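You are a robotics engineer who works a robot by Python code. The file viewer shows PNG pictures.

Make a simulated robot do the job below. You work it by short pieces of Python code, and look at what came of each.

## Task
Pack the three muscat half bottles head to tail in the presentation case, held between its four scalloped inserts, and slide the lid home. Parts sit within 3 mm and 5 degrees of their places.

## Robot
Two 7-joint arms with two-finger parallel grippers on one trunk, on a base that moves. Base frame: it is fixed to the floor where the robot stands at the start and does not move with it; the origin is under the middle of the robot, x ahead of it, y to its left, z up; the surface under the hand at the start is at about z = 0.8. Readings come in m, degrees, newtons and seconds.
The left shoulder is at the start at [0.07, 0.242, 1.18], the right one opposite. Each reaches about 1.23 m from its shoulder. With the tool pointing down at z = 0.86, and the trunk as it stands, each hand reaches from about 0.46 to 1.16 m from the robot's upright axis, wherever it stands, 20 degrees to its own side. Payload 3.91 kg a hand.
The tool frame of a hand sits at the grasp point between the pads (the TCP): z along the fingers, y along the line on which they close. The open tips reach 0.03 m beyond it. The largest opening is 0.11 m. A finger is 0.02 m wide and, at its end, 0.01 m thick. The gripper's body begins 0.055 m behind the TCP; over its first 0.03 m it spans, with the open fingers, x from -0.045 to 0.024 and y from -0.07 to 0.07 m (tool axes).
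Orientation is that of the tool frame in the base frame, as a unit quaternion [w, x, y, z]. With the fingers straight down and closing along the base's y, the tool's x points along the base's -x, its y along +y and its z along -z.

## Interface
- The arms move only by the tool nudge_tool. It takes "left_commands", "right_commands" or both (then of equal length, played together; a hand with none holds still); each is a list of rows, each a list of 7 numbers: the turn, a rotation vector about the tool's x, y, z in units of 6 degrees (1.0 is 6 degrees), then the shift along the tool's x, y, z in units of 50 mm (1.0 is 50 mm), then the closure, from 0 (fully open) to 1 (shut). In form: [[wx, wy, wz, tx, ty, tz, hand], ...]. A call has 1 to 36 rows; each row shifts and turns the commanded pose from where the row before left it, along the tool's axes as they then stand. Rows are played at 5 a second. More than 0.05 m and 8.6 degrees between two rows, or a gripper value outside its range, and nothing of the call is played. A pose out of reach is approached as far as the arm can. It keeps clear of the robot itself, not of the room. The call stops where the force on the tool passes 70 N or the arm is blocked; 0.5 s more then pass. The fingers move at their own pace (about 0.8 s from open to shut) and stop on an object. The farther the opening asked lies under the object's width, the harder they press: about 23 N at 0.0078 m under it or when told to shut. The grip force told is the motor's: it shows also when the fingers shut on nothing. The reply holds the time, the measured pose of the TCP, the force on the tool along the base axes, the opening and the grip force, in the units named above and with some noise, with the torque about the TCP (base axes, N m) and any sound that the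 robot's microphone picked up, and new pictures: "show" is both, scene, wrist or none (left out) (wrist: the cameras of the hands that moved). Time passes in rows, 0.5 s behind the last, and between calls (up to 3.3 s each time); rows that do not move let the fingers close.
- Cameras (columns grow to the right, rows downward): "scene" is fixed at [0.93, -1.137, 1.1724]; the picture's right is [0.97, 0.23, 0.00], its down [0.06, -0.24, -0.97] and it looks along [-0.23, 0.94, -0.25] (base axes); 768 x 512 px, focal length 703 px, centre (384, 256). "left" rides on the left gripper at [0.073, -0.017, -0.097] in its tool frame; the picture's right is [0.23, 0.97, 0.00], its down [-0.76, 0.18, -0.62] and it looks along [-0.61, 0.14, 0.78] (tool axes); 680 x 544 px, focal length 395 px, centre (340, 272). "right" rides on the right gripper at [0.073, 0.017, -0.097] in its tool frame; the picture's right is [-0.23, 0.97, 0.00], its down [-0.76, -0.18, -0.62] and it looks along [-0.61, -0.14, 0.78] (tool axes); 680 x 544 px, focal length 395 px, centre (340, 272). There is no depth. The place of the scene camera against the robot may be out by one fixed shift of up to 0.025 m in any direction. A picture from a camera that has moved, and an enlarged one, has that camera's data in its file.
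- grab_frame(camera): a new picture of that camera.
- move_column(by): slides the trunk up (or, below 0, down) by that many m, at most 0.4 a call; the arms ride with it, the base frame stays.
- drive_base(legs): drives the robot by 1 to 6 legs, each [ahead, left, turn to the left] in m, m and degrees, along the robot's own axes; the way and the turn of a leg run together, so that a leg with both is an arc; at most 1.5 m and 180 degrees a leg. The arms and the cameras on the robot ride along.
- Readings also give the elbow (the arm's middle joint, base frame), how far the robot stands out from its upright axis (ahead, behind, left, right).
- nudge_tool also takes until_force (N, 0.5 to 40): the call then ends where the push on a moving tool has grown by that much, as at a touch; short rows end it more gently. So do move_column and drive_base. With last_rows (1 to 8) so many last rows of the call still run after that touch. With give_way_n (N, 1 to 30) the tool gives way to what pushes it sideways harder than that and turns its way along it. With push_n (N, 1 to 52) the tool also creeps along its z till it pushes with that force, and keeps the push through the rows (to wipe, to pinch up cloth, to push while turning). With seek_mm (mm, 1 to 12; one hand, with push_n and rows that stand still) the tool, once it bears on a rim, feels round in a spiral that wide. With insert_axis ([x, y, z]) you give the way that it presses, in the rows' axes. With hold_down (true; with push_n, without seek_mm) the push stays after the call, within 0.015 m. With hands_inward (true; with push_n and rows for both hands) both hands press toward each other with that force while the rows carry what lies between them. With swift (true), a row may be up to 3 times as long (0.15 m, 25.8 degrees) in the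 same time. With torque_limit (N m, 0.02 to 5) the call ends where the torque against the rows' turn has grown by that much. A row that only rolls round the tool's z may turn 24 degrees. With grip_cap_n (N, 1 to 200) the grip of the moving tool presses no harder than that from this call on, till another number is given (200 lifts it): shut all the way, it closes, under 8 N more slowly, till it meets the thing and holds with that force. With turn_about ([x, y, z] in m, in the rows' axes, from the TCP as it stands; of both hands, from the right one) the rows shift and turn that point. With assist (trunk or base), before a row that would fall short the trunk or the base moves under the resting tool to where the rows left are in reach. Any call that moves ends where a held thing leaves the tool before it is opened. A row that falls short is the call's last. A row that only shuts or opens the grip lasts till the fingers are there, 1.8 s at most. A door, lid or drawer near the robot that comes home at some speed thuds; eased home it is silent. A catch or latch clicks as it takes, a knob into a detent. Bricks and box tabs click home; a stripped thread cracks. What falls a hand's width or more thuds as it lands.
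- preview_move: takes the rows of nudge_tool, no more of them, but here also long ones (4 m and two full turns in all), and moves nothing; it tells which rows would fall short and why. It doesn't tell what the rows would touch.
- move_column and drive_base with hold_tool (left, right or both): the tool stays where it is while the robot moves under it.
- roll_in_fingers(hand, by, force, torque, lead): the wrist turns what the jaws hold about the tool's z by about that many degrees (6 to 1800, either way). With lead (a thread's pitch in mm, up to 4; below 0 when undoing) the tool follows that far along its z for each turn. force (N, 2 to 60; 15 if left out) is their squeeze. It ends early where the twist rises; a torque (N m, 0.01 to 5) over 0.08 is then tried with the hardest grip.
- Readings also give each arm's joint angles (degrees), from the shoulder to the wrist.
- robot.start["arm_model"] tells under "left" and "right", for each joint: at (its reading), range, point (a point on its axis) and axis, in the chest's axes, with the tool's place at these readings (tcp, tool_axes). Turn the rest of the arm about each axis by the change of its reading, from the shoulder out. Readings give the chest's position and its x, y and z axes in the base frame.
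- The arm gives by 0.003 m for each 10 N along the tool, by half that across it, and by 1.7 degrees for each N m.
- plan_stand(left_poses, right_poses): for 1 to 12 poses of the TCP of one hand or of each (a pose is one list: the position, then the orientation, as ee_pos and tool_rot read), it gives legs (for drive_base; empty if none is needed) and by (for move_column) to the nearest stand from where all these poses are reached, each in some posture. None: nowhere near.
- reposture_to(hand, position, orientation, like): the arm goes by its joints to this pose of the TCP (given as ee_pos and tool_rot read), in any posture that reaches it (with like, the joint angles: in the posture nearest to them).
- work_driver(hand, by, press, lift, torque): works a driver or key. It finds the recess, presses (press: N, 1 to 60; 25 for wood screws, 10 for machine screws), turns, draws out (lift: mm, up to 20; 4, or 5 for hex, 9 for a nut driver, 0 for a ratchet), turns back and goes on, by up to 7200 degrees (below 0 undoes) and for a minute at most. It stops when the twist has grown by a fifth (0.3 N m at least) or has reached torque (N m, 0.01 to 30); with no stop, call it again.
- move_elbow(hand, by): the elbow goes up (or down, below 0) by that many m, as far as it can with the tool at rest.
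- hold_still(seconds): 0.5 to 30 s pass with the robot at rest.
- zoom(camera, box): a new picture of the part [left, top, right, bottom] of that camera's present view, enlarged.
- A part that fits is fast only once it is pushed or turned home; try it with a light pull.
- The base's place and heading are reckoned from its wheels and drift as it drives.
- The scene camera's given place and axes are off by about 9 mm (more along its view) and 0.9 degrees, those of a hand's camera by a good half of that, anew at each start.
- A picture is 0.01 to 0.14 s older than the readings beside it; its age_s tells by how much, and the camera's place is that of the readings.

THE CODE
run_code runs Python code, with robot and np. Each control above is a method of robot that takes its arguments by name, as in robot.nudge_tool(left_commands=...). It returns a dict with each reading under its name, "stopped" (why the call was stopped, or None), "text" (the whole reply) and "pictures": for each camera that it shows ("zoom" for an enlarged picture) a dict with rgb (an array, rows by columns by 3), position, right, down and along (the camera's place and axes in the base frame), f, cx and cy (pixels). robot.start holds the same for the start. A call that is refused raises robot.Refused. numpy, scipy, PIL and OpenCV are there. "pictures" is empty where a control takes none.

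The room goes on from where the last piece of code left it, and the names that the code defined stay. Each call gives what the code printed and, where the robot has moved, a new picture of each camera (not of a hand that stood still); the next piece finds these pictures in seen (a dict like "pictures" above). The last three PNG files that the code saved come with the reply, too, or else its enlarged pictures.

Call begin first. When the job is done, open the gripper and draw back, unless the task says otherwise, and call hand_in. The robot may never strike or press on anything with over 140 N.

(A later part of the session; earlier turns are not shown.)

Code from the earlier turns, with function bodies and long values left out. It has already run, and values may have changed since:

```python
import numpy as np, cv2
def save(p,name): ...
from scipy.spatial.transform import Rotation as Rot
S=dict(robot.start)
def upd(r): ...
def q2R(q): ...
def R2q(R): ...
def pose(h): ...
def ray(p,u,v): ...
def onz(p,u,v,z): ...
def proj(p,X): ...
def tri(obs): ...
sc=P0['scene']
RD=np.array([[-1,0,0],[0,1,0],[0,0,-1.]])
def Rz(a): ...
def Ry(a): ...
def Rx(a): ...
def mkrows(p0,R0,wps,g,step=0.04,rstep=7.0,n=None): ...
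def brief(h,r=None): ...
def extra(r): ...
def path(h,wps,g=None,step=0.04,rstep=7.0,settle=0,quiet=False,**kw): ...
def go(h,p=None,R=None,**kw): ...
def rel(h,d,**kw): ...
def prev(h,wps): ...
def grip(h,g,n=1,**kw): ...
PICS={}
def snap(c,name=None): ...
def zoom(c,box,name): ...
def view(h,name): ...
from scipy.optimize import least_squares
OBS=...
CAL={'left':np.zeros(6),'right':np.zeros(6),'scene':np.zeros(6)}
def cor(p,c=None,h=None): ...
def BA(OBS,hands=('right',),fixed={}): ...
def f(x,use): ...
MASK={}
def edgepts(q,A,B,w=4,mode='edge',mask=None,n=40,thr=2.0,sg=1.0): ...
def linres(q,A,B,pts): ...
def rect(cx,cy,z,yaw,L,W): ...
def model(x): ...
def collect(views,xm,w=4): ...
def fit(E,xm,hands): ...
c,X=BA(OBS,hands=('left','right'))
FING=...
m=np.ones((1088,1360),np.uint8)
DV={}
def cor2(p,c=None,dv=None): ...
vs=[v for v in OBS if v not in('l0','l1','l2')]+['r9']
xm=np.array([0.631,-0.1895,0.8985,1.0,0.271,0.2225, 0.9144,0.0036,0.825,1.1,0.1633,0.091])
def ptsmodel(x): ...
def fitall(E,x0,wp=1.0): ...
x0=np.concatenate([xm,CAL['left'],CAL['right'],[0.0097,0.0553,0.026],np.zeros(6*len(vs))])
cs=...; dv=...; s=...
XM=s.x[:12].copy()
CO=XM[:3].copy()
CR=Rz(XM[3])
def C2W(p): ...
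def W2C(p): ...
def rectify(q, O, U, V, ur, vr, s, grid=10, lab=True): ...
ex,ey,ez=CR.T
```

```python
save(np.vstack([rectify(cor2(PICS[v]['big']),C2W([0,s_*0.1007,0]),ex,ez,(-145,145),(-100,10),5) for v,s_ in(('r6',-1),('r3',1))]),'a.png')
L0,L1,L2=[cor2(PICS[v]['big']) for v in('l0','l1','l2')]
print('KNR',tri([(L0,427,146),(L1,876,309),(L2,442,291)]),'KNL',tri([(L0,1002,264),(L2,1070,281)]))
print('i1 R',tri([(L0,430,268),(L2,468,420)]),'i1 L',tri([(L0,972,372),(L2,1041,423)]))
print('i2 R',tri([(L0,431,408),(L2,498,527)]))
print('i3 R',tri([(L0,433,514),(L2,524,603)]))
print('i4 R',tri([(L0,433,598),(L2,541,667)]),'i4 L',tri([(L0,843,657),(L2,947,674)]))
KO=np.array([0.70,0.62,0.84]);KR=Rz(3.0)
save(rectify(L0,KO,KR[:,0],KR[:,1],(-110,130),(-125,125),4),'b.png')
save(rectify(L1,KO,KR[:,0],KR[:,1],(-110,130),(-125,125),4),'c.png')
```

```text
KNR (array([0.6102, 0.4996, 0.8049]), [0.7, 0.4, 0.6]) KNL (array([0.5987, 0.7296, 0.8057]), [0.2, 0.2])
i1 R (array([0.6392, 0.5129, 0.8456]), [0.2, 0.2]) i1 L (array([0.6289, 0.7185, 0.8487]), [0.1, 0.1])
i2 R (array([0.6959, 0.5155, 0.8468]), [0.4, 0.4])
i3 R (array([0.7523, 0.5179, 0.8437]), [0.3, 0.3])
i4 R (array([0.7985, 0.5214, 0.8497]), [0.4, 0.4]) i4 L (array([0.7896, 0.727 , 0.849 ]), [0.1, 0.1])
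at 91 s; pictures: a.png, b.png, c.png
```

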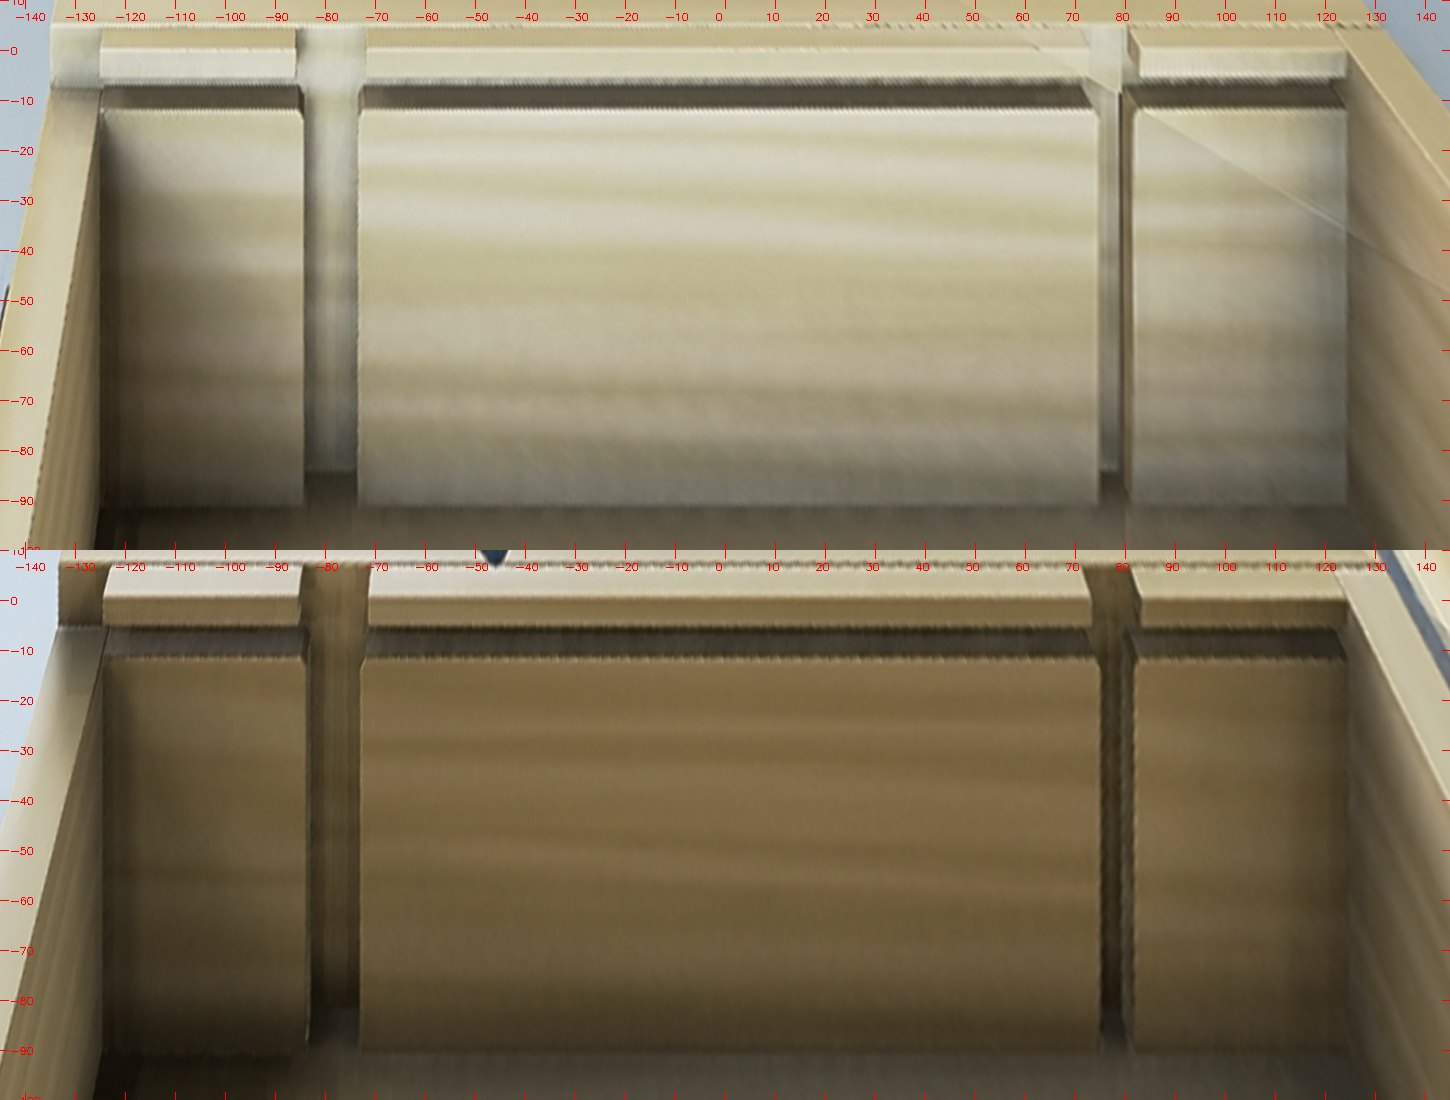

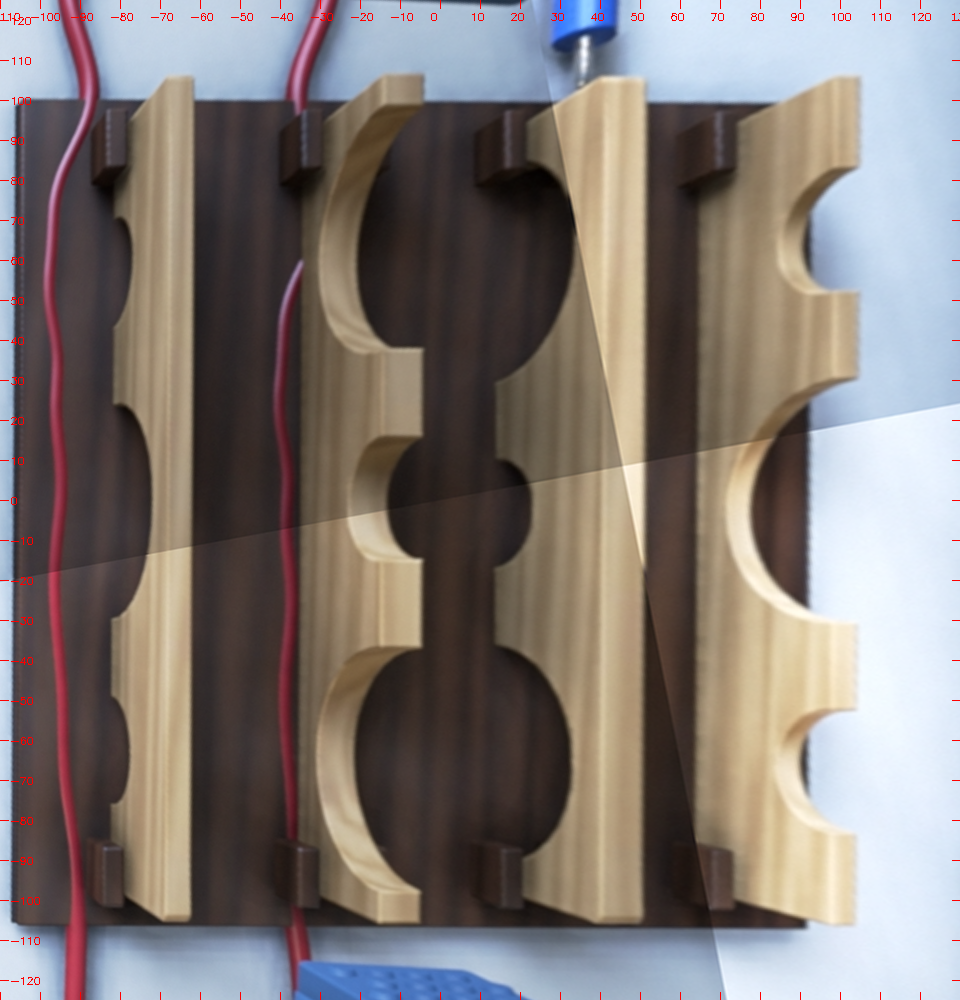

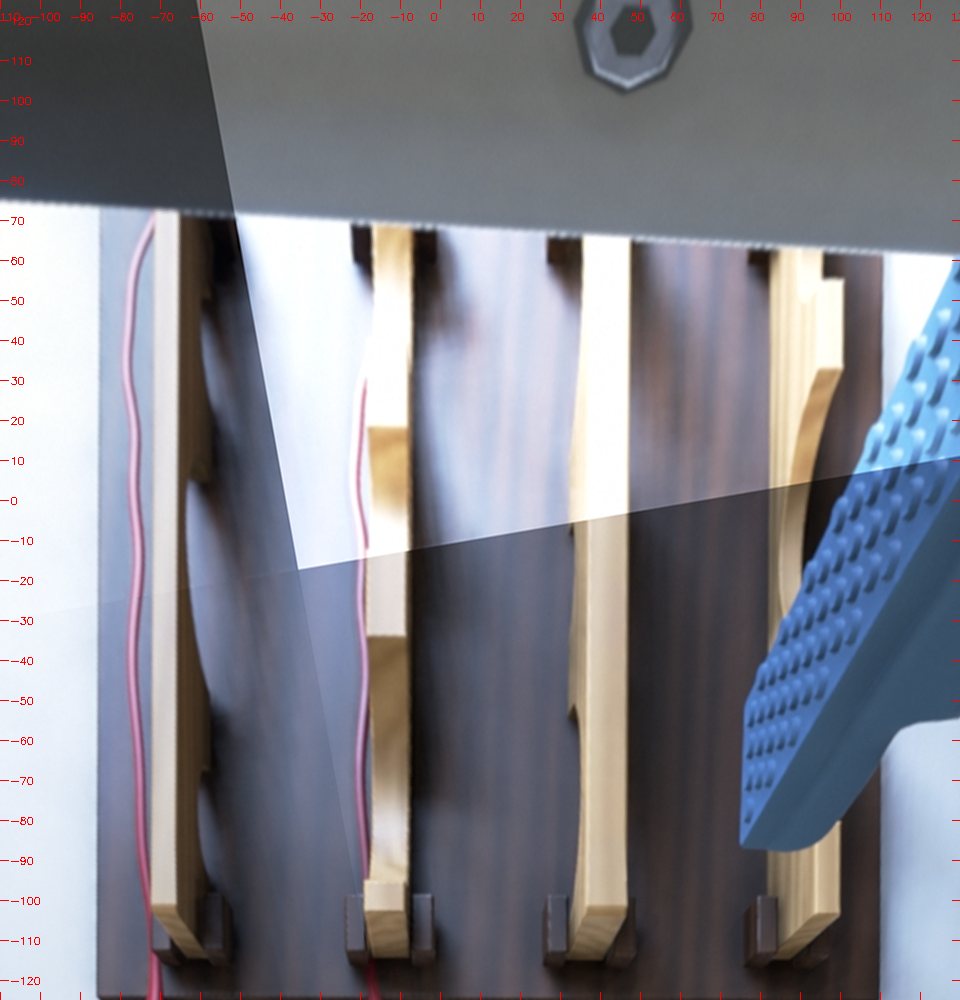

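```python
kx,ky,kz=KR.T
KO=np.array([0.70,0.62,0.805])
ims=[]
for xx in(-17.5,84):
    for q in(L0,L2): ims.append(rectify(q,KO+kx*xx*1e-3,ky,kz,(-120,120),(-8,52),5))
save(np.vstack(ims),'a.png')
ims=[]
for xx in(-65,33):
    for q in(L0,L2): ims.append(rectify(q,KO+kx*xx*1e-3,ky,kz,(-120,120),(-8,52),5))
save(np.vstack(ims),'b.png')
# scene camera calibration from case corners
scz=PICS.get('scz') or robot.zoom(camera='scene',box=[190,210,460,390])['pictures']['zoom']
scz['hand']='scene';PM=ptsmodel(XM)
sob=[(scz,(71,169),PM['NR']),(scz,(625,207),PM['FR']),(scz,(695,98),PM['FL']),(scz,(233,73),PM['NL'])]
sc['hand']='scene'
sob+=[(sc,(408.3,225.4),np.array([0.6102,0.4996,0.8049]))]
def f(c):return np.concatenate([(proj(cor(p,c),X_)-uv)*(703/p['f'])/0.3 for p,uv,X_ in sob]+[c[:3]/0.015,c[3:]/0.015])
s=least_squares(f,np.zeros(6),x_scale=.001);print(s.x,s.fun);CAL['scene']=s.x
SC=cor(sc)
for n,uv in dict(b1=(156,428),b2=(603,380),glass=(321,445),b1top=(139.5,200),b2top=(615,184),b3top=(558,254)).items():print(n,onz(SC,*uv,0.80 if 'top' not in n else 1.043))
```

```text
[-0.0035  0.0203 -0.0117  0.003   0.0097 -0.0047] [-1.9599  1.1533 -0.132   0.2668 -0.1844 -0.8232  3.6369 -1.297  -1.3051  0.6655 -0.2311  1.3554 -0.7768  0.2027  0.6443 -0.3136]
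b1 [ 0.5515 -0.5581  0.8   ]
b2 [ 1.0139 -0.3201  0.8   ]
glass [ 0.729  -0.5507  0.8   ]
b1top [ 0.5626 -0.5727  1.043 ]
b2top [ 1.0056 -0.3426  1.043 ]
b3top [ 0.9416 -0.6875  1.043 ]
at 91 s; pictures: a.png, b.png
```

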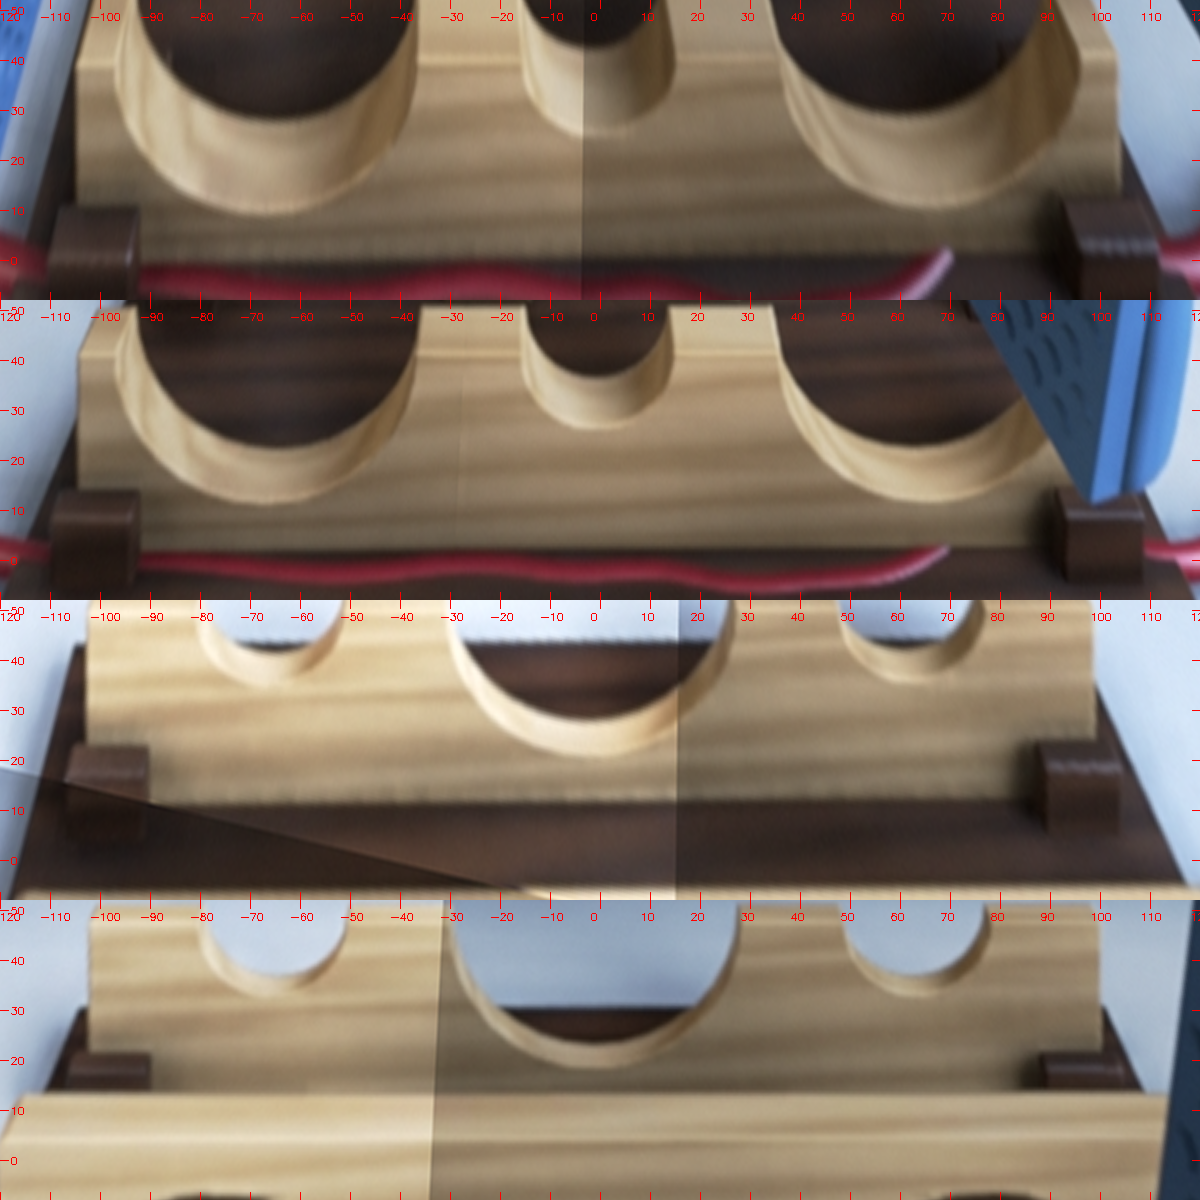

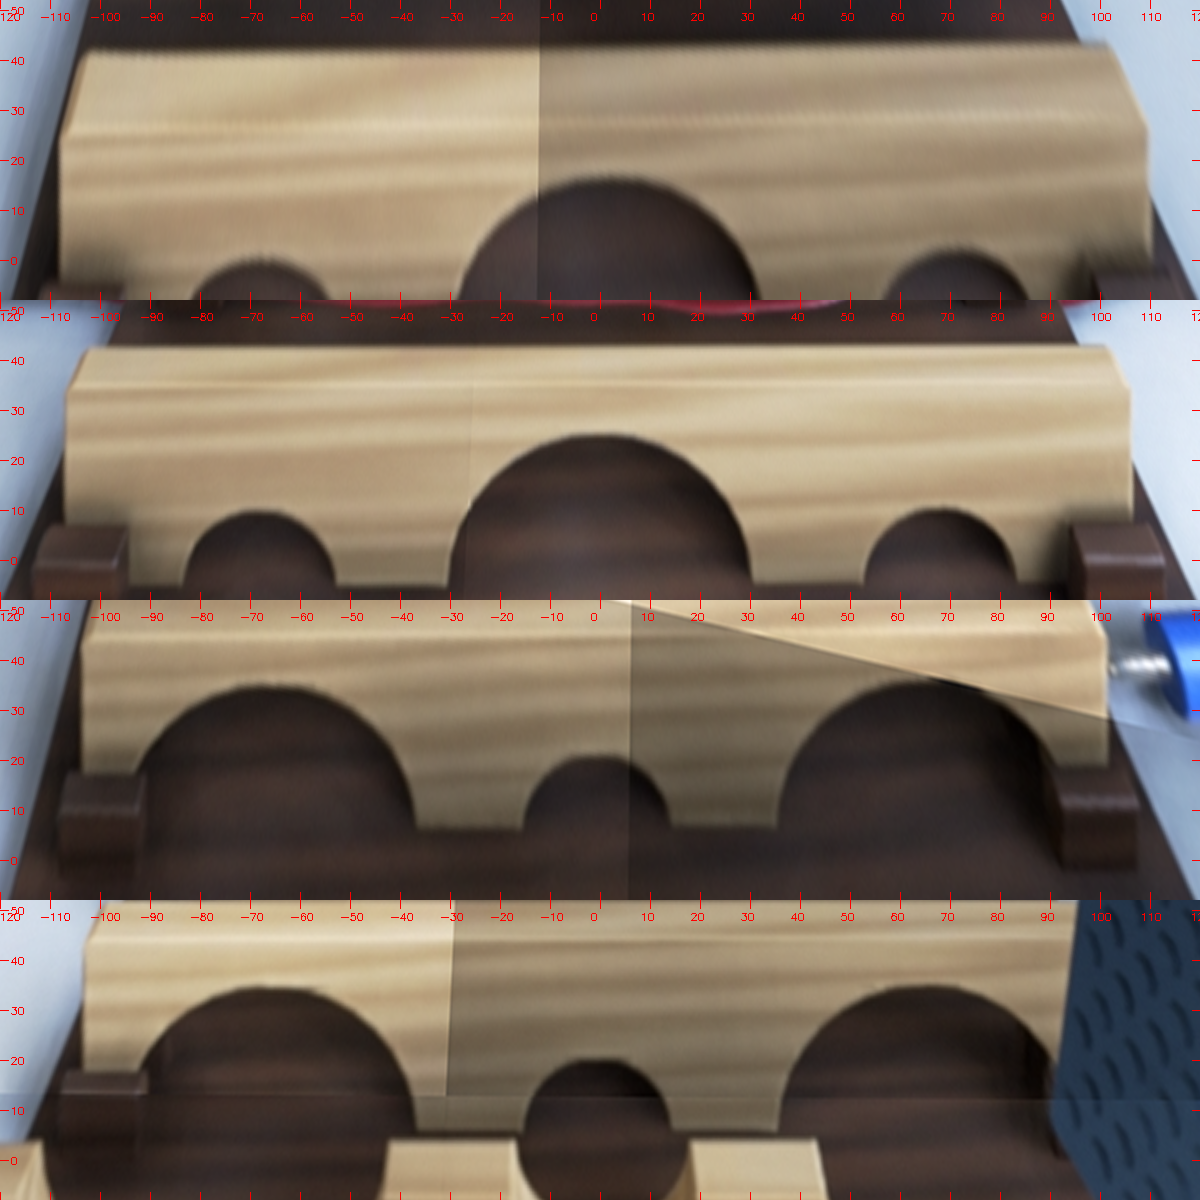

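```python
RK=Rz(93)@RD
path('left',[([0.68,0.40,1.0],RK),([0.68,0.40,0.86],RK)],g=1.0)
r=rel('left',[0,0,-0.04],step=0.002,until_force=3)
r=upd(robot.hold_still(seconds=1));extra(r);brief('left')
rel('left',[0,0,0.03])
p=zoom('left',[220,130,460,322],'lf10');p['hand']='left'
```

```text
> left joints allow a turn about the tool's z of: [130.0, -210.0]
left t 95.2 p [0.6795 0.4004 0.8619] rv [ 0.38  0.   92.75] F [0.0, 0.1, 0.1] T [-0.01, 0.0, 0.0] w 0.0 gf 16.2 
  > left joints allow a turn about the tool's z of: [130.0, -210.0]
  > stopped in row 18 (left hand): the force on the tool changed by as much as was asked; the commanded pose now lies on the row's line, as far along as the tool got
left t 99.2 p [0.6786 0.4009 0.8305] rv [ 0.38  0.   92.75] F [0.1, 1.6, 0.6] T [0.04, -0.03, 0.01] w 0.0 gf 15.5 STOP:stopped in row 18 (left hand): the force on the tool changed by as much as was asked; the commanded pose now lies on the row's line, as far along as the tool got
  > left_mean force: [-0.32, 1.29, 1.3]
  > right_mean force: [0.18, -0.16, -0.35]
left t 100.2 p [0.6786 0.4008 0.8305] rv [ 0.38  0.   92.75] F [0.5, 1.2, 1.6] T [0.05, -0.03, -0.01] w 0.0 gf 15.7 
  > left joints allow a turn about the tool's z of: [130.0, -210.0]
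left t 100.9 p [0.6793 0.3988 0.8615] rv [ 0.38  0.   92.75] F [0.2, 0.0, -0.1] T [0.01, 0.03, 0.03] w 0.0 gf 16.1
at 101 s; pictures: scene, left, lf10.png
```

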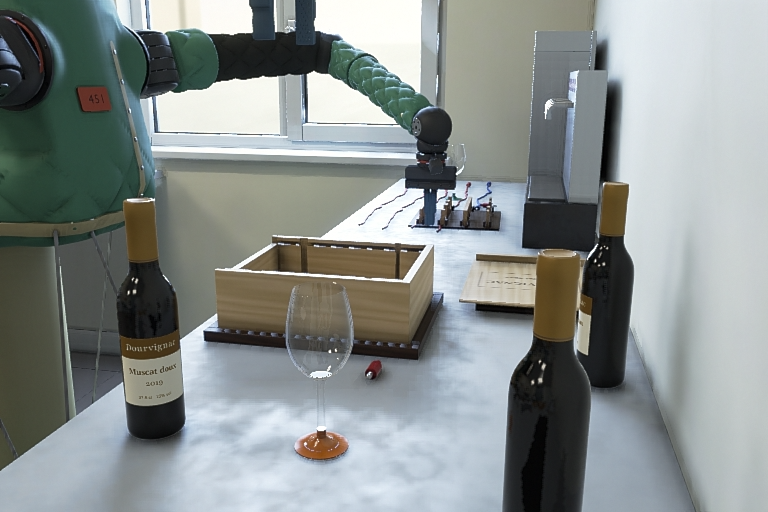

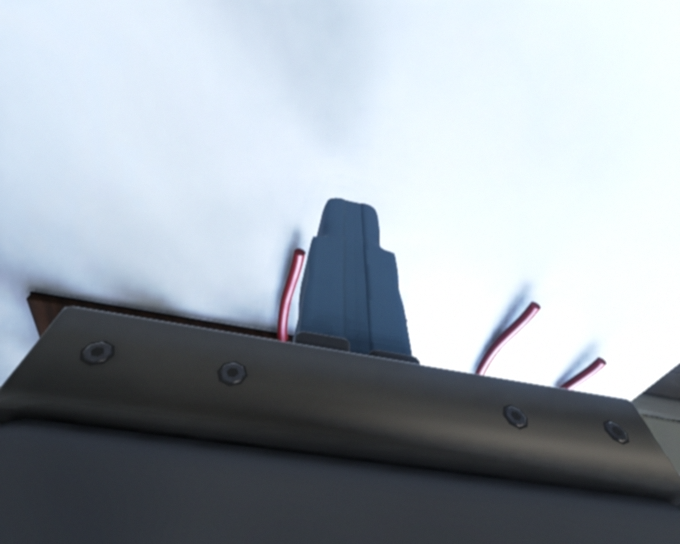

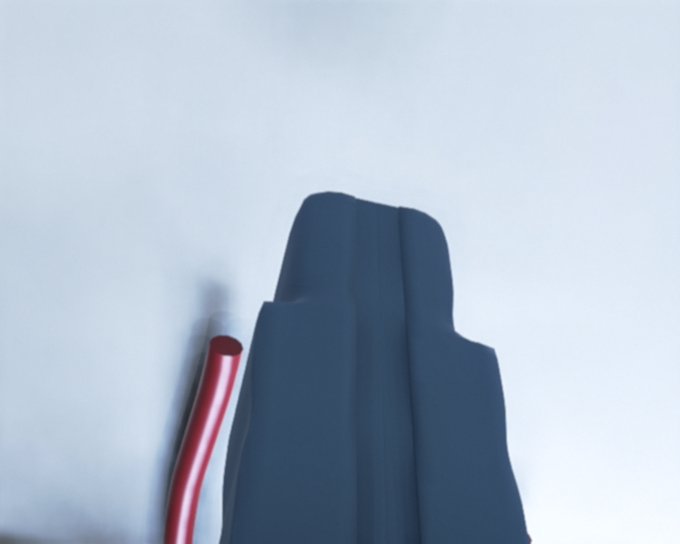

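```python
def K2W(x,y,z): return KO+kx*x*1e-3+ky*y*1e-3+kz*z*1e-3
def fine(h,p,R=None,tol=0.0006,rtol=0.3,n=4,**kw):
    for i in range(n):
        p0,R0=pose(h);Rt=R0 if R is None else R
        if np.linalg.norm(p0-p)<tol and np.degrees(Rot.from_matrix(R0.T@Rt).magnitude())<rtol:break
        go(h,p,Rt,quiet=True,settle=1,**kw)
    brief(h)
def wsnap(h,name):
    p=robot.grab_frame(camera=h)['pictures'][h];p['tool']=pose(h);p['hand']=h;PICS[name]=p;return p
def wzoom(h,box,name):
    p=robot.zoom(camera=h,box=[int(b) for b in box])['pictures']['zoom'];p['tool']=pose(h);p['hand']=h;PICS[name]=p;return p
def draw(q,segs,col=(255,0,0),im=None):
    im=q['rgb'].copy() if im is None else im
    for A,B in segs:
        a,b=proj(q,[A,B])-0.5
        cv2.line(im,tuple((a*16).astype(int).tolist()),tuple((b*16).astype(int).tolist()),col,1,cv2.LINE_AA,4)
    return im
def boxsegs(O,R,lo,hi):
    import itertools
    c=[np.array(v,float) for v in itertools.product(*zip(lo,hi))]
    return [(O+R@a*1e-3,O+R@b*1e-3) for i,a in enumerate(c) for b in c[i+1:] if (a!=b).sum()==1]
path('left',[([0.68,0.42,0.93],RK),(K2W(-12.5,-45,125),RK)],g=0.7)
pa=view('left','h2a')
go('left',K2W(-12.5,-0.5,95),RK);fine('left',K2W(-12.5,-0.5,95),RK)
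pb=view('left','h2b')
for p,n in((pa,'a.png'),(pb,'b.png')):
    q=cor(p['big']);save(draw(q,boxsegs(KO,KR,(-17.5,-104,1),(-7.5,103,40.5)))[:800,200:1160],n)
```

```text
> left joints allow a turn about the tool's z of: [110.0, -230.0]
left t 103.1 p [0.6886 0.5757 0.93  ] rv [-0.26  0.13 93.24] F [0.5, 0.2, -0.3] T [0.01, -0.02, 0.05] w 0.0329 gf 0.0 
  > left joints allow a turn about the tool's z of: [100.0, -230.0]
left t 104.5 p [0.6882 0.6193 0.8995] rv [ 0.26  0.13 93.32] F [0.4, 0.5, 0.0] T [-0.02, 0.0, 0.01] w 0.0329 gf 0.1 
left t 106.7 p [0.6873 0.6185 0.8997] rv [ 0.    0.   93.32] F [0.1, 0.5, 0.2] T [-0.01, 0.0, 0.01] w 0.0329 gf 0.1
at 107 s; pictures: scene, left, a.png, b.png
```

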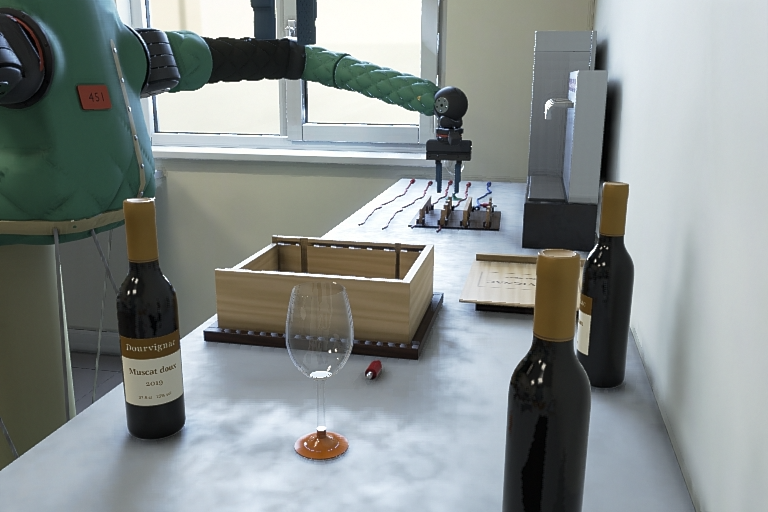

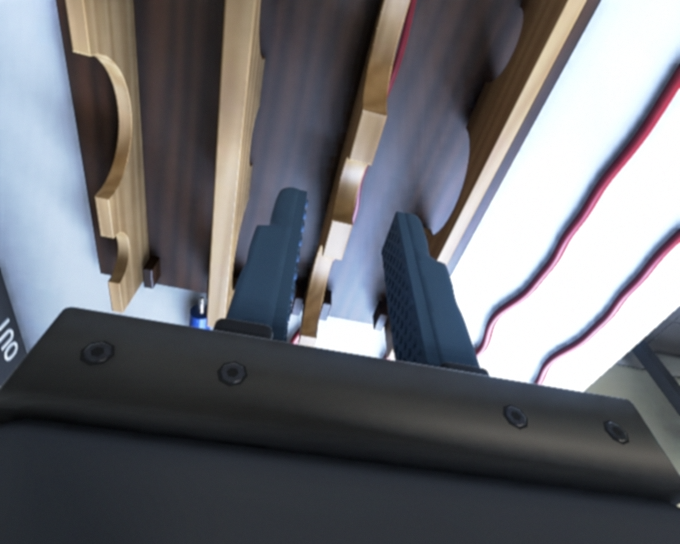

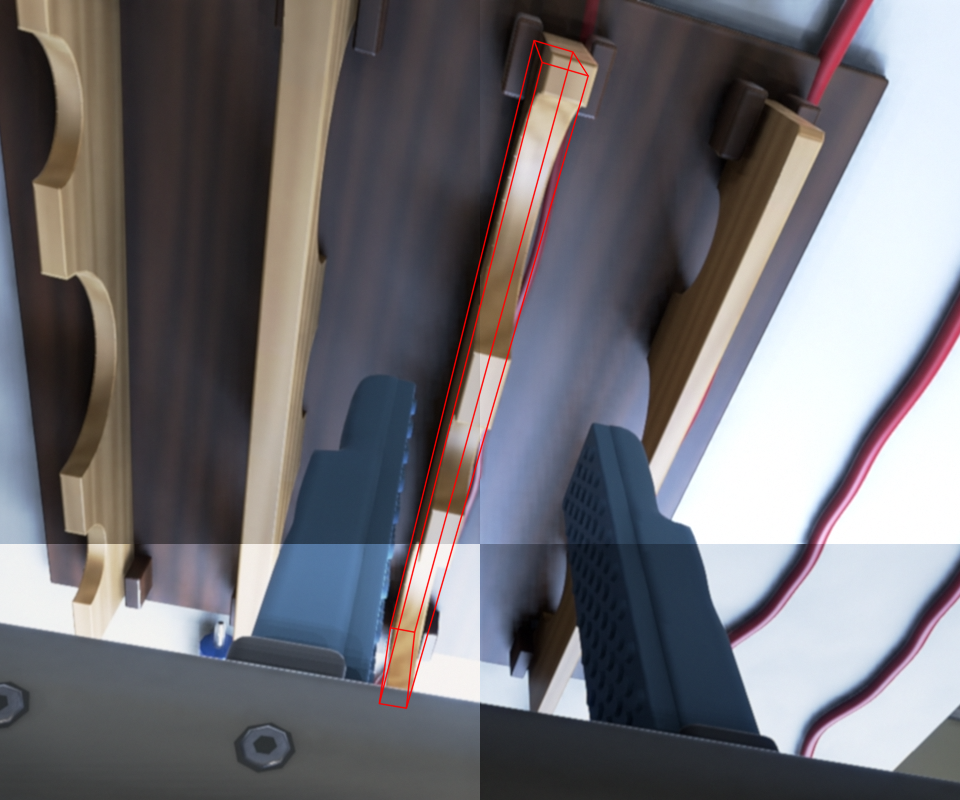

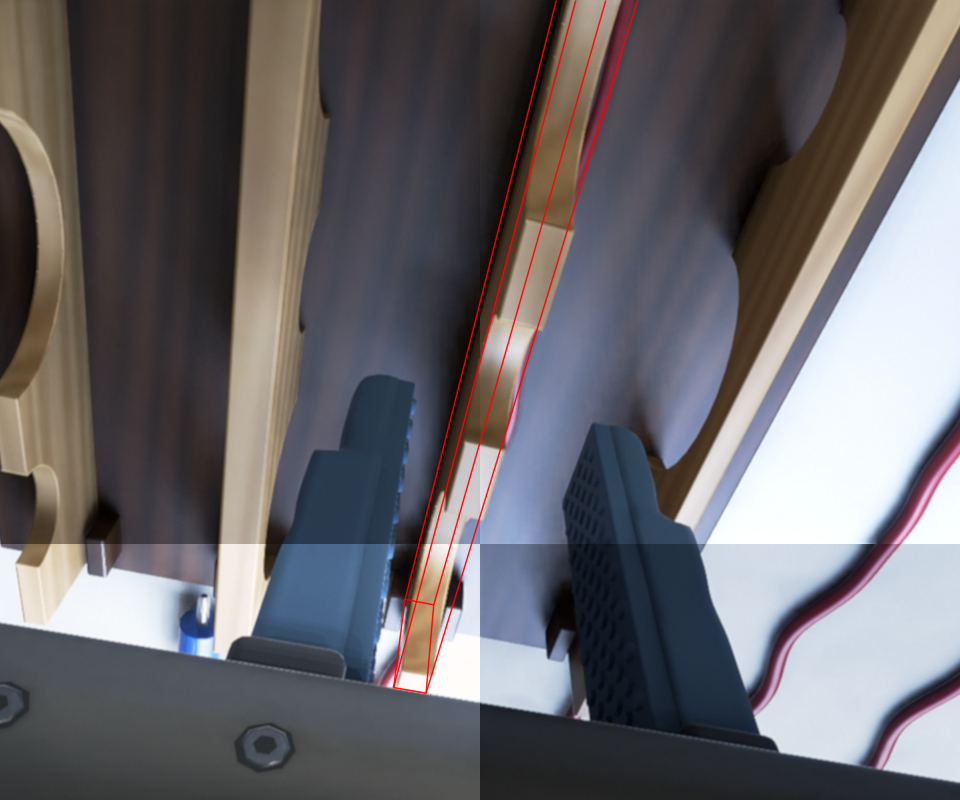

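```python
def W2K(p): return (np.array(p)-KO)@KR*1000
qa,qb=cor(pa['big']),cor(pb['big'])
for (a,b) in [((474,352),(526,219)),((511,358),(574,230)),((435,510),(466,441)),((466,514),(505,447))]:
    Xp,e=tri([(qa,a[0]+200,a[1]),(qb,b[0]+200,b[1])]);print(W2K(Xp),e,W2K(onz(qa,a[0]+200,a[1],0.8455)),W2K(onz(qb,b[0]+200,b[1],0.8455)))
print(W2K(onz(qb,697,317,0.8455)),W2K(onz(qb,743,329,0.8455)))
```

```text
[ -9.2655 -36.8286  37.0849] [0.1, 0.1] [ -8.8199 -38.3746  40.5   ] [ -9.0324 -37.7173  40.5   ]
[-19.4844 -36.5516  34.8478] [0.2, 0.2] [-18.4768 -39.1039  40.5   ] [-18.7402 -37.9993  40.5   ]
[-9.873  17.6941 33.9462] [0.1, 0.1] [-9.3412 13.0237 40.5   ] [-9.0813 13.8231 40.5   ]
[-19.6588  17.6665  32.7695] [0.0, 0.0] [-18.5795  12.1723  40.5   ] [-18.3548  13.1511  40.5   ]
[ -8.5387 -17.1446  40.5   ] [-18.6802 -16.9641  40.5   ]
at 107 s; pictures: none, as the robot has not moved
```

```python
t=K2W(-13.7,-1.8,40)
go('left',t+[0,0,0.03],RK,step=0.02)
r=go('left',t,RK,step=0.005,until_force=5)
if not r['stopped']:
    fine('left',t,RK)
    grip('left',1.0,n=5,grip_cap_n=200)
    r=upd(robot.hold_still(seconds=1));extra(r);brief('left')
```

```text
> left joints allow a turn about the tool's z of: [100.0, -230.0]
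left t 108.0 p [0.687  0.6179 0.873 ] rv [-0.26  0.13 92.92] F [0.0, -0.3, 0.0] T [-0.01, 0.05, -0.01] w 0.0329 gf 0.1 
  > left joints allow a turn about the tool's z of: [100.0, -230.0]
left t 109.6 p [0.6848 0.6193 0.8465] rv [-0.26  0.13 92.92] F [0.9, 0.1, 0.0] T [0.05, 0.02, -0.02] w 0.0329 gf 0.0 
left t 112.2 p [0.6877 0.6161 0.8467] rv [-0.26  0.   93.32] F [0.9, 0.8, 0.0] T [0.01, -0.04, 0.01] w 0.0329 gf 0.1 
  > left_mean force: [-0.62, 0.1, 0.27]
  > right_mean force: [0.14, 0.14, 0.1]
  > left joints allow a turn about the tool's z of: [100.0, -230.0]
left t 113.8 p [0.6876 0.6166 0.8468] rv [-0.13  0.13 93.24] F [-0.9, 0.7, 0.8] T [0.0, 0.03, -0.05] w 0.0096 gf 23.0 
  > left_mean force: [-0.95, 0.16, 0.34]
  > right_mean force: [0.14, 0.27, 0.08]
left t 114.8 p [0.6876 0.6165 0.8468] rv [-0.13  0.13 93.08] F [-0.1, -0.2, 0.6] T [0.0, 0.0, -0.06] w 0.0096 gf 23.1
at 115 s; pictures: scene, left
```

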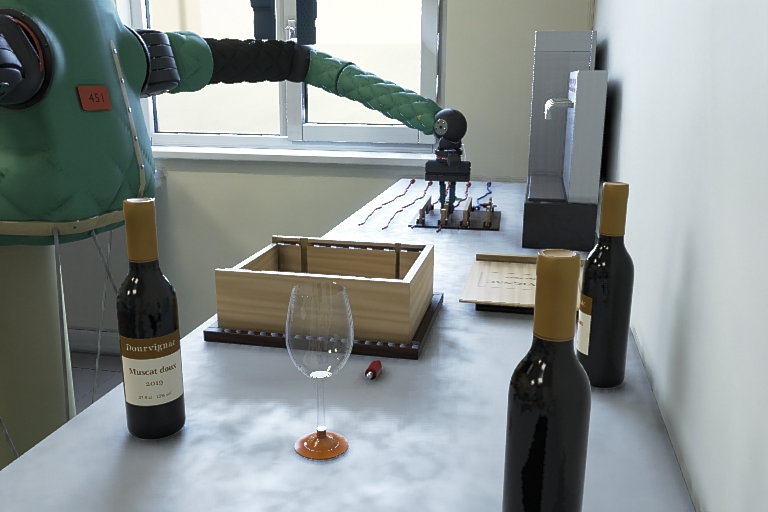

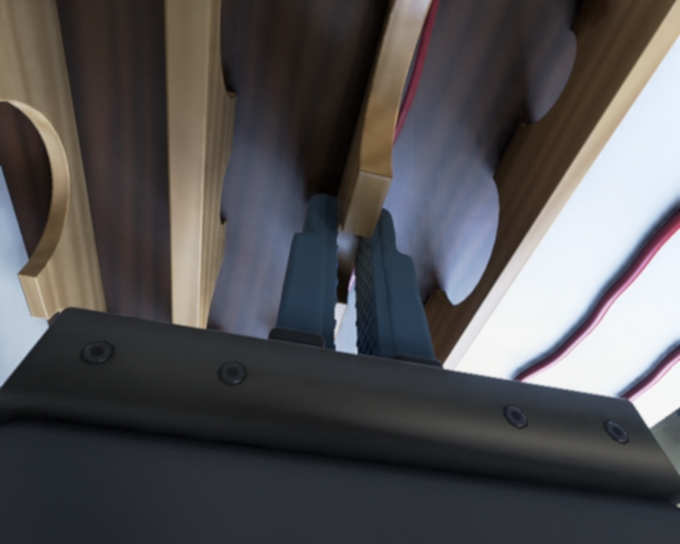

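```python
GR2=pose('left')
r=rel('left',[0,0,0.03],step=0.005,until_force=8)
if not r['stopped']:
    rel('left',[0,0,0.12])
    RC=CR@Rz(90)@RD
    path('left',[([0.60,0.25,1.0],RC),(C2W([-0.0785,0,0.09]),RC)])
    print(S['left_elbow'],S['left_joint angles'])
```

```text
> left joints allow a turn about the tool's z of: [100.0, -230.0]
left t 116.4 p [0.6873 0.6163 0.8765] rv [-0.26  0.13 93.4 ] F [0.3, -0.6, -0.6] T [-0.02, -0.01, 0.02] w 0.0096 gf 23.2 
  > left joints allow a turn about the tool's z of: [100.0, -230.0]
left t 117.4 p [0.6866 0.6143 1.    ] rv [-0.26  0.13 93.24] F [-0.2, -0.5, -0.2] T [0.0, -0.04, 0.0] w 0.0096 gf 23.2 
  > left joints allow a turn about the tool's z of: [180.0, -190.0]
left t 122.8 p [ 0.5558 -0.1929  0.9843] rv [ 0.26  0.13 91.3 ] F [0.1, 0.2, 0.5] T [-0.02, 0.01, 0.03] w 0.0096 gf 23.1 
[0.5917, 0.2903, 1.3222] [106.4, 9.0, -104.8, 112.5, -79.5, 72.7, 11.1]
at 123 s; pictures: scene, right, left
```

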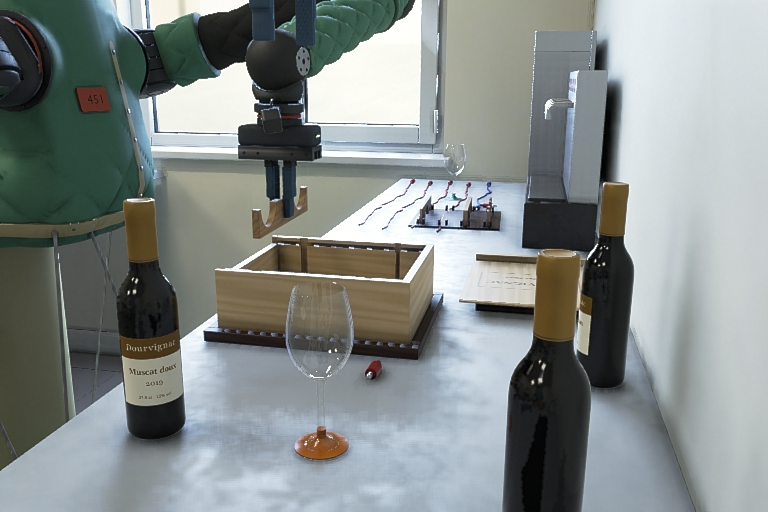

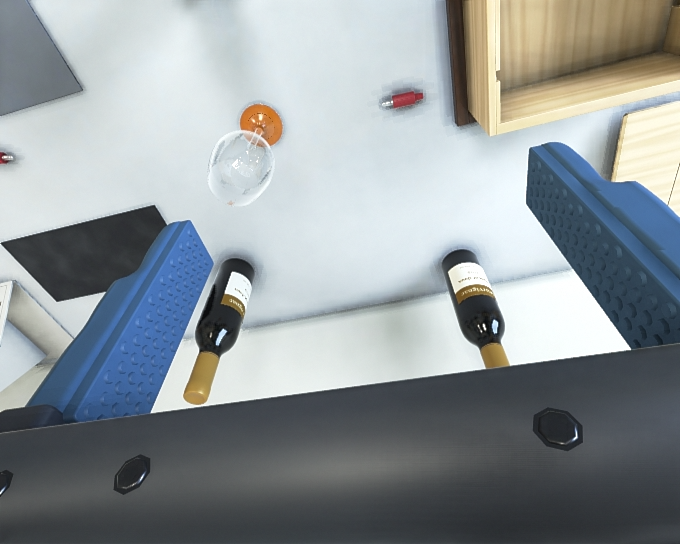

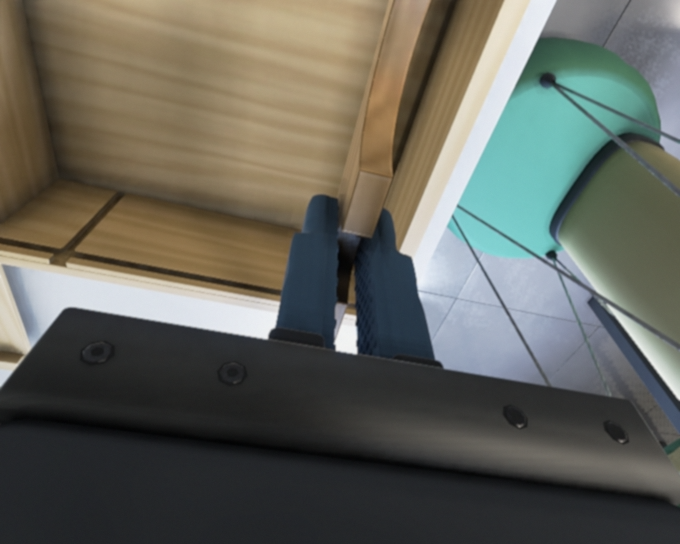

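```python
RO=Rz(-172)@Ry(-22)@RD
wps=[([0.78,-0.36,1.2],Rz(-90)@RD),([0.80,-0.25,1.15],RO),([0.79,-0.22,1.06],RO)]
prev('right',wps)
path('right',wps);print(S['right_elbow'],S['right_joint angles'])
t=C2W([-0.0785,0,0.041+0.006]);go('left',t,RC,step=0.02,settle=2);go('left',t,RC,settle=2)
p=view('right','o1');save(p['big'],'a.png')
z=zoom('scene',[210,200,350,293],'s1')
```

```text
every row is in reach
  > right joints allow a turn about the tool's z of: [140.0, -210.0]
right t 129.6 p [ 0.7891 -0.2166  1.0608] rv [ -32.78   -2.07 -168.92] F [0.7, 0.5, 0.2] T [0.01, 0.03, 0.04] w 0.1098 gf 0.0 
[0.489, -0.5358, 1.3564] [115.3, 36.4, -120.1, 91.3, -56.3, 92.9, 37.7]
  > left_mean force: [-0.05, -0.06, -0.64]
  > right_mean force: [-0.06, -0.01, 0.42]
  > left joints allow a turn about the tool's z of: [180.0, -180.0]
left t 131.2 p [ 0.5513 -0.1896  0.9438] rv [ 0.   -0.38 90.65] F [0.0, 0.5, 0.1] T [-0.02, 0.01, 0.01] w 0.0096 gf 22.9 
  > left_mean force: [-0.29, 0.04, -0.4]
  > right_mean force: [-0.15, -0.2, -0.36]
  > left joints allow a turn about the tool's z of: [180.0, -190.0]
left t 131.9 p [ 0.5539 -0.1928  0.9469] rv [ 0.   -0.38 90.65] F [0.0, -0.2, -1.0] T [0.02, 0.04, 0.01] w 0.0096 gf 23.1
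at 132 s; pictures: scene, right, left, a.png, s1.png
```

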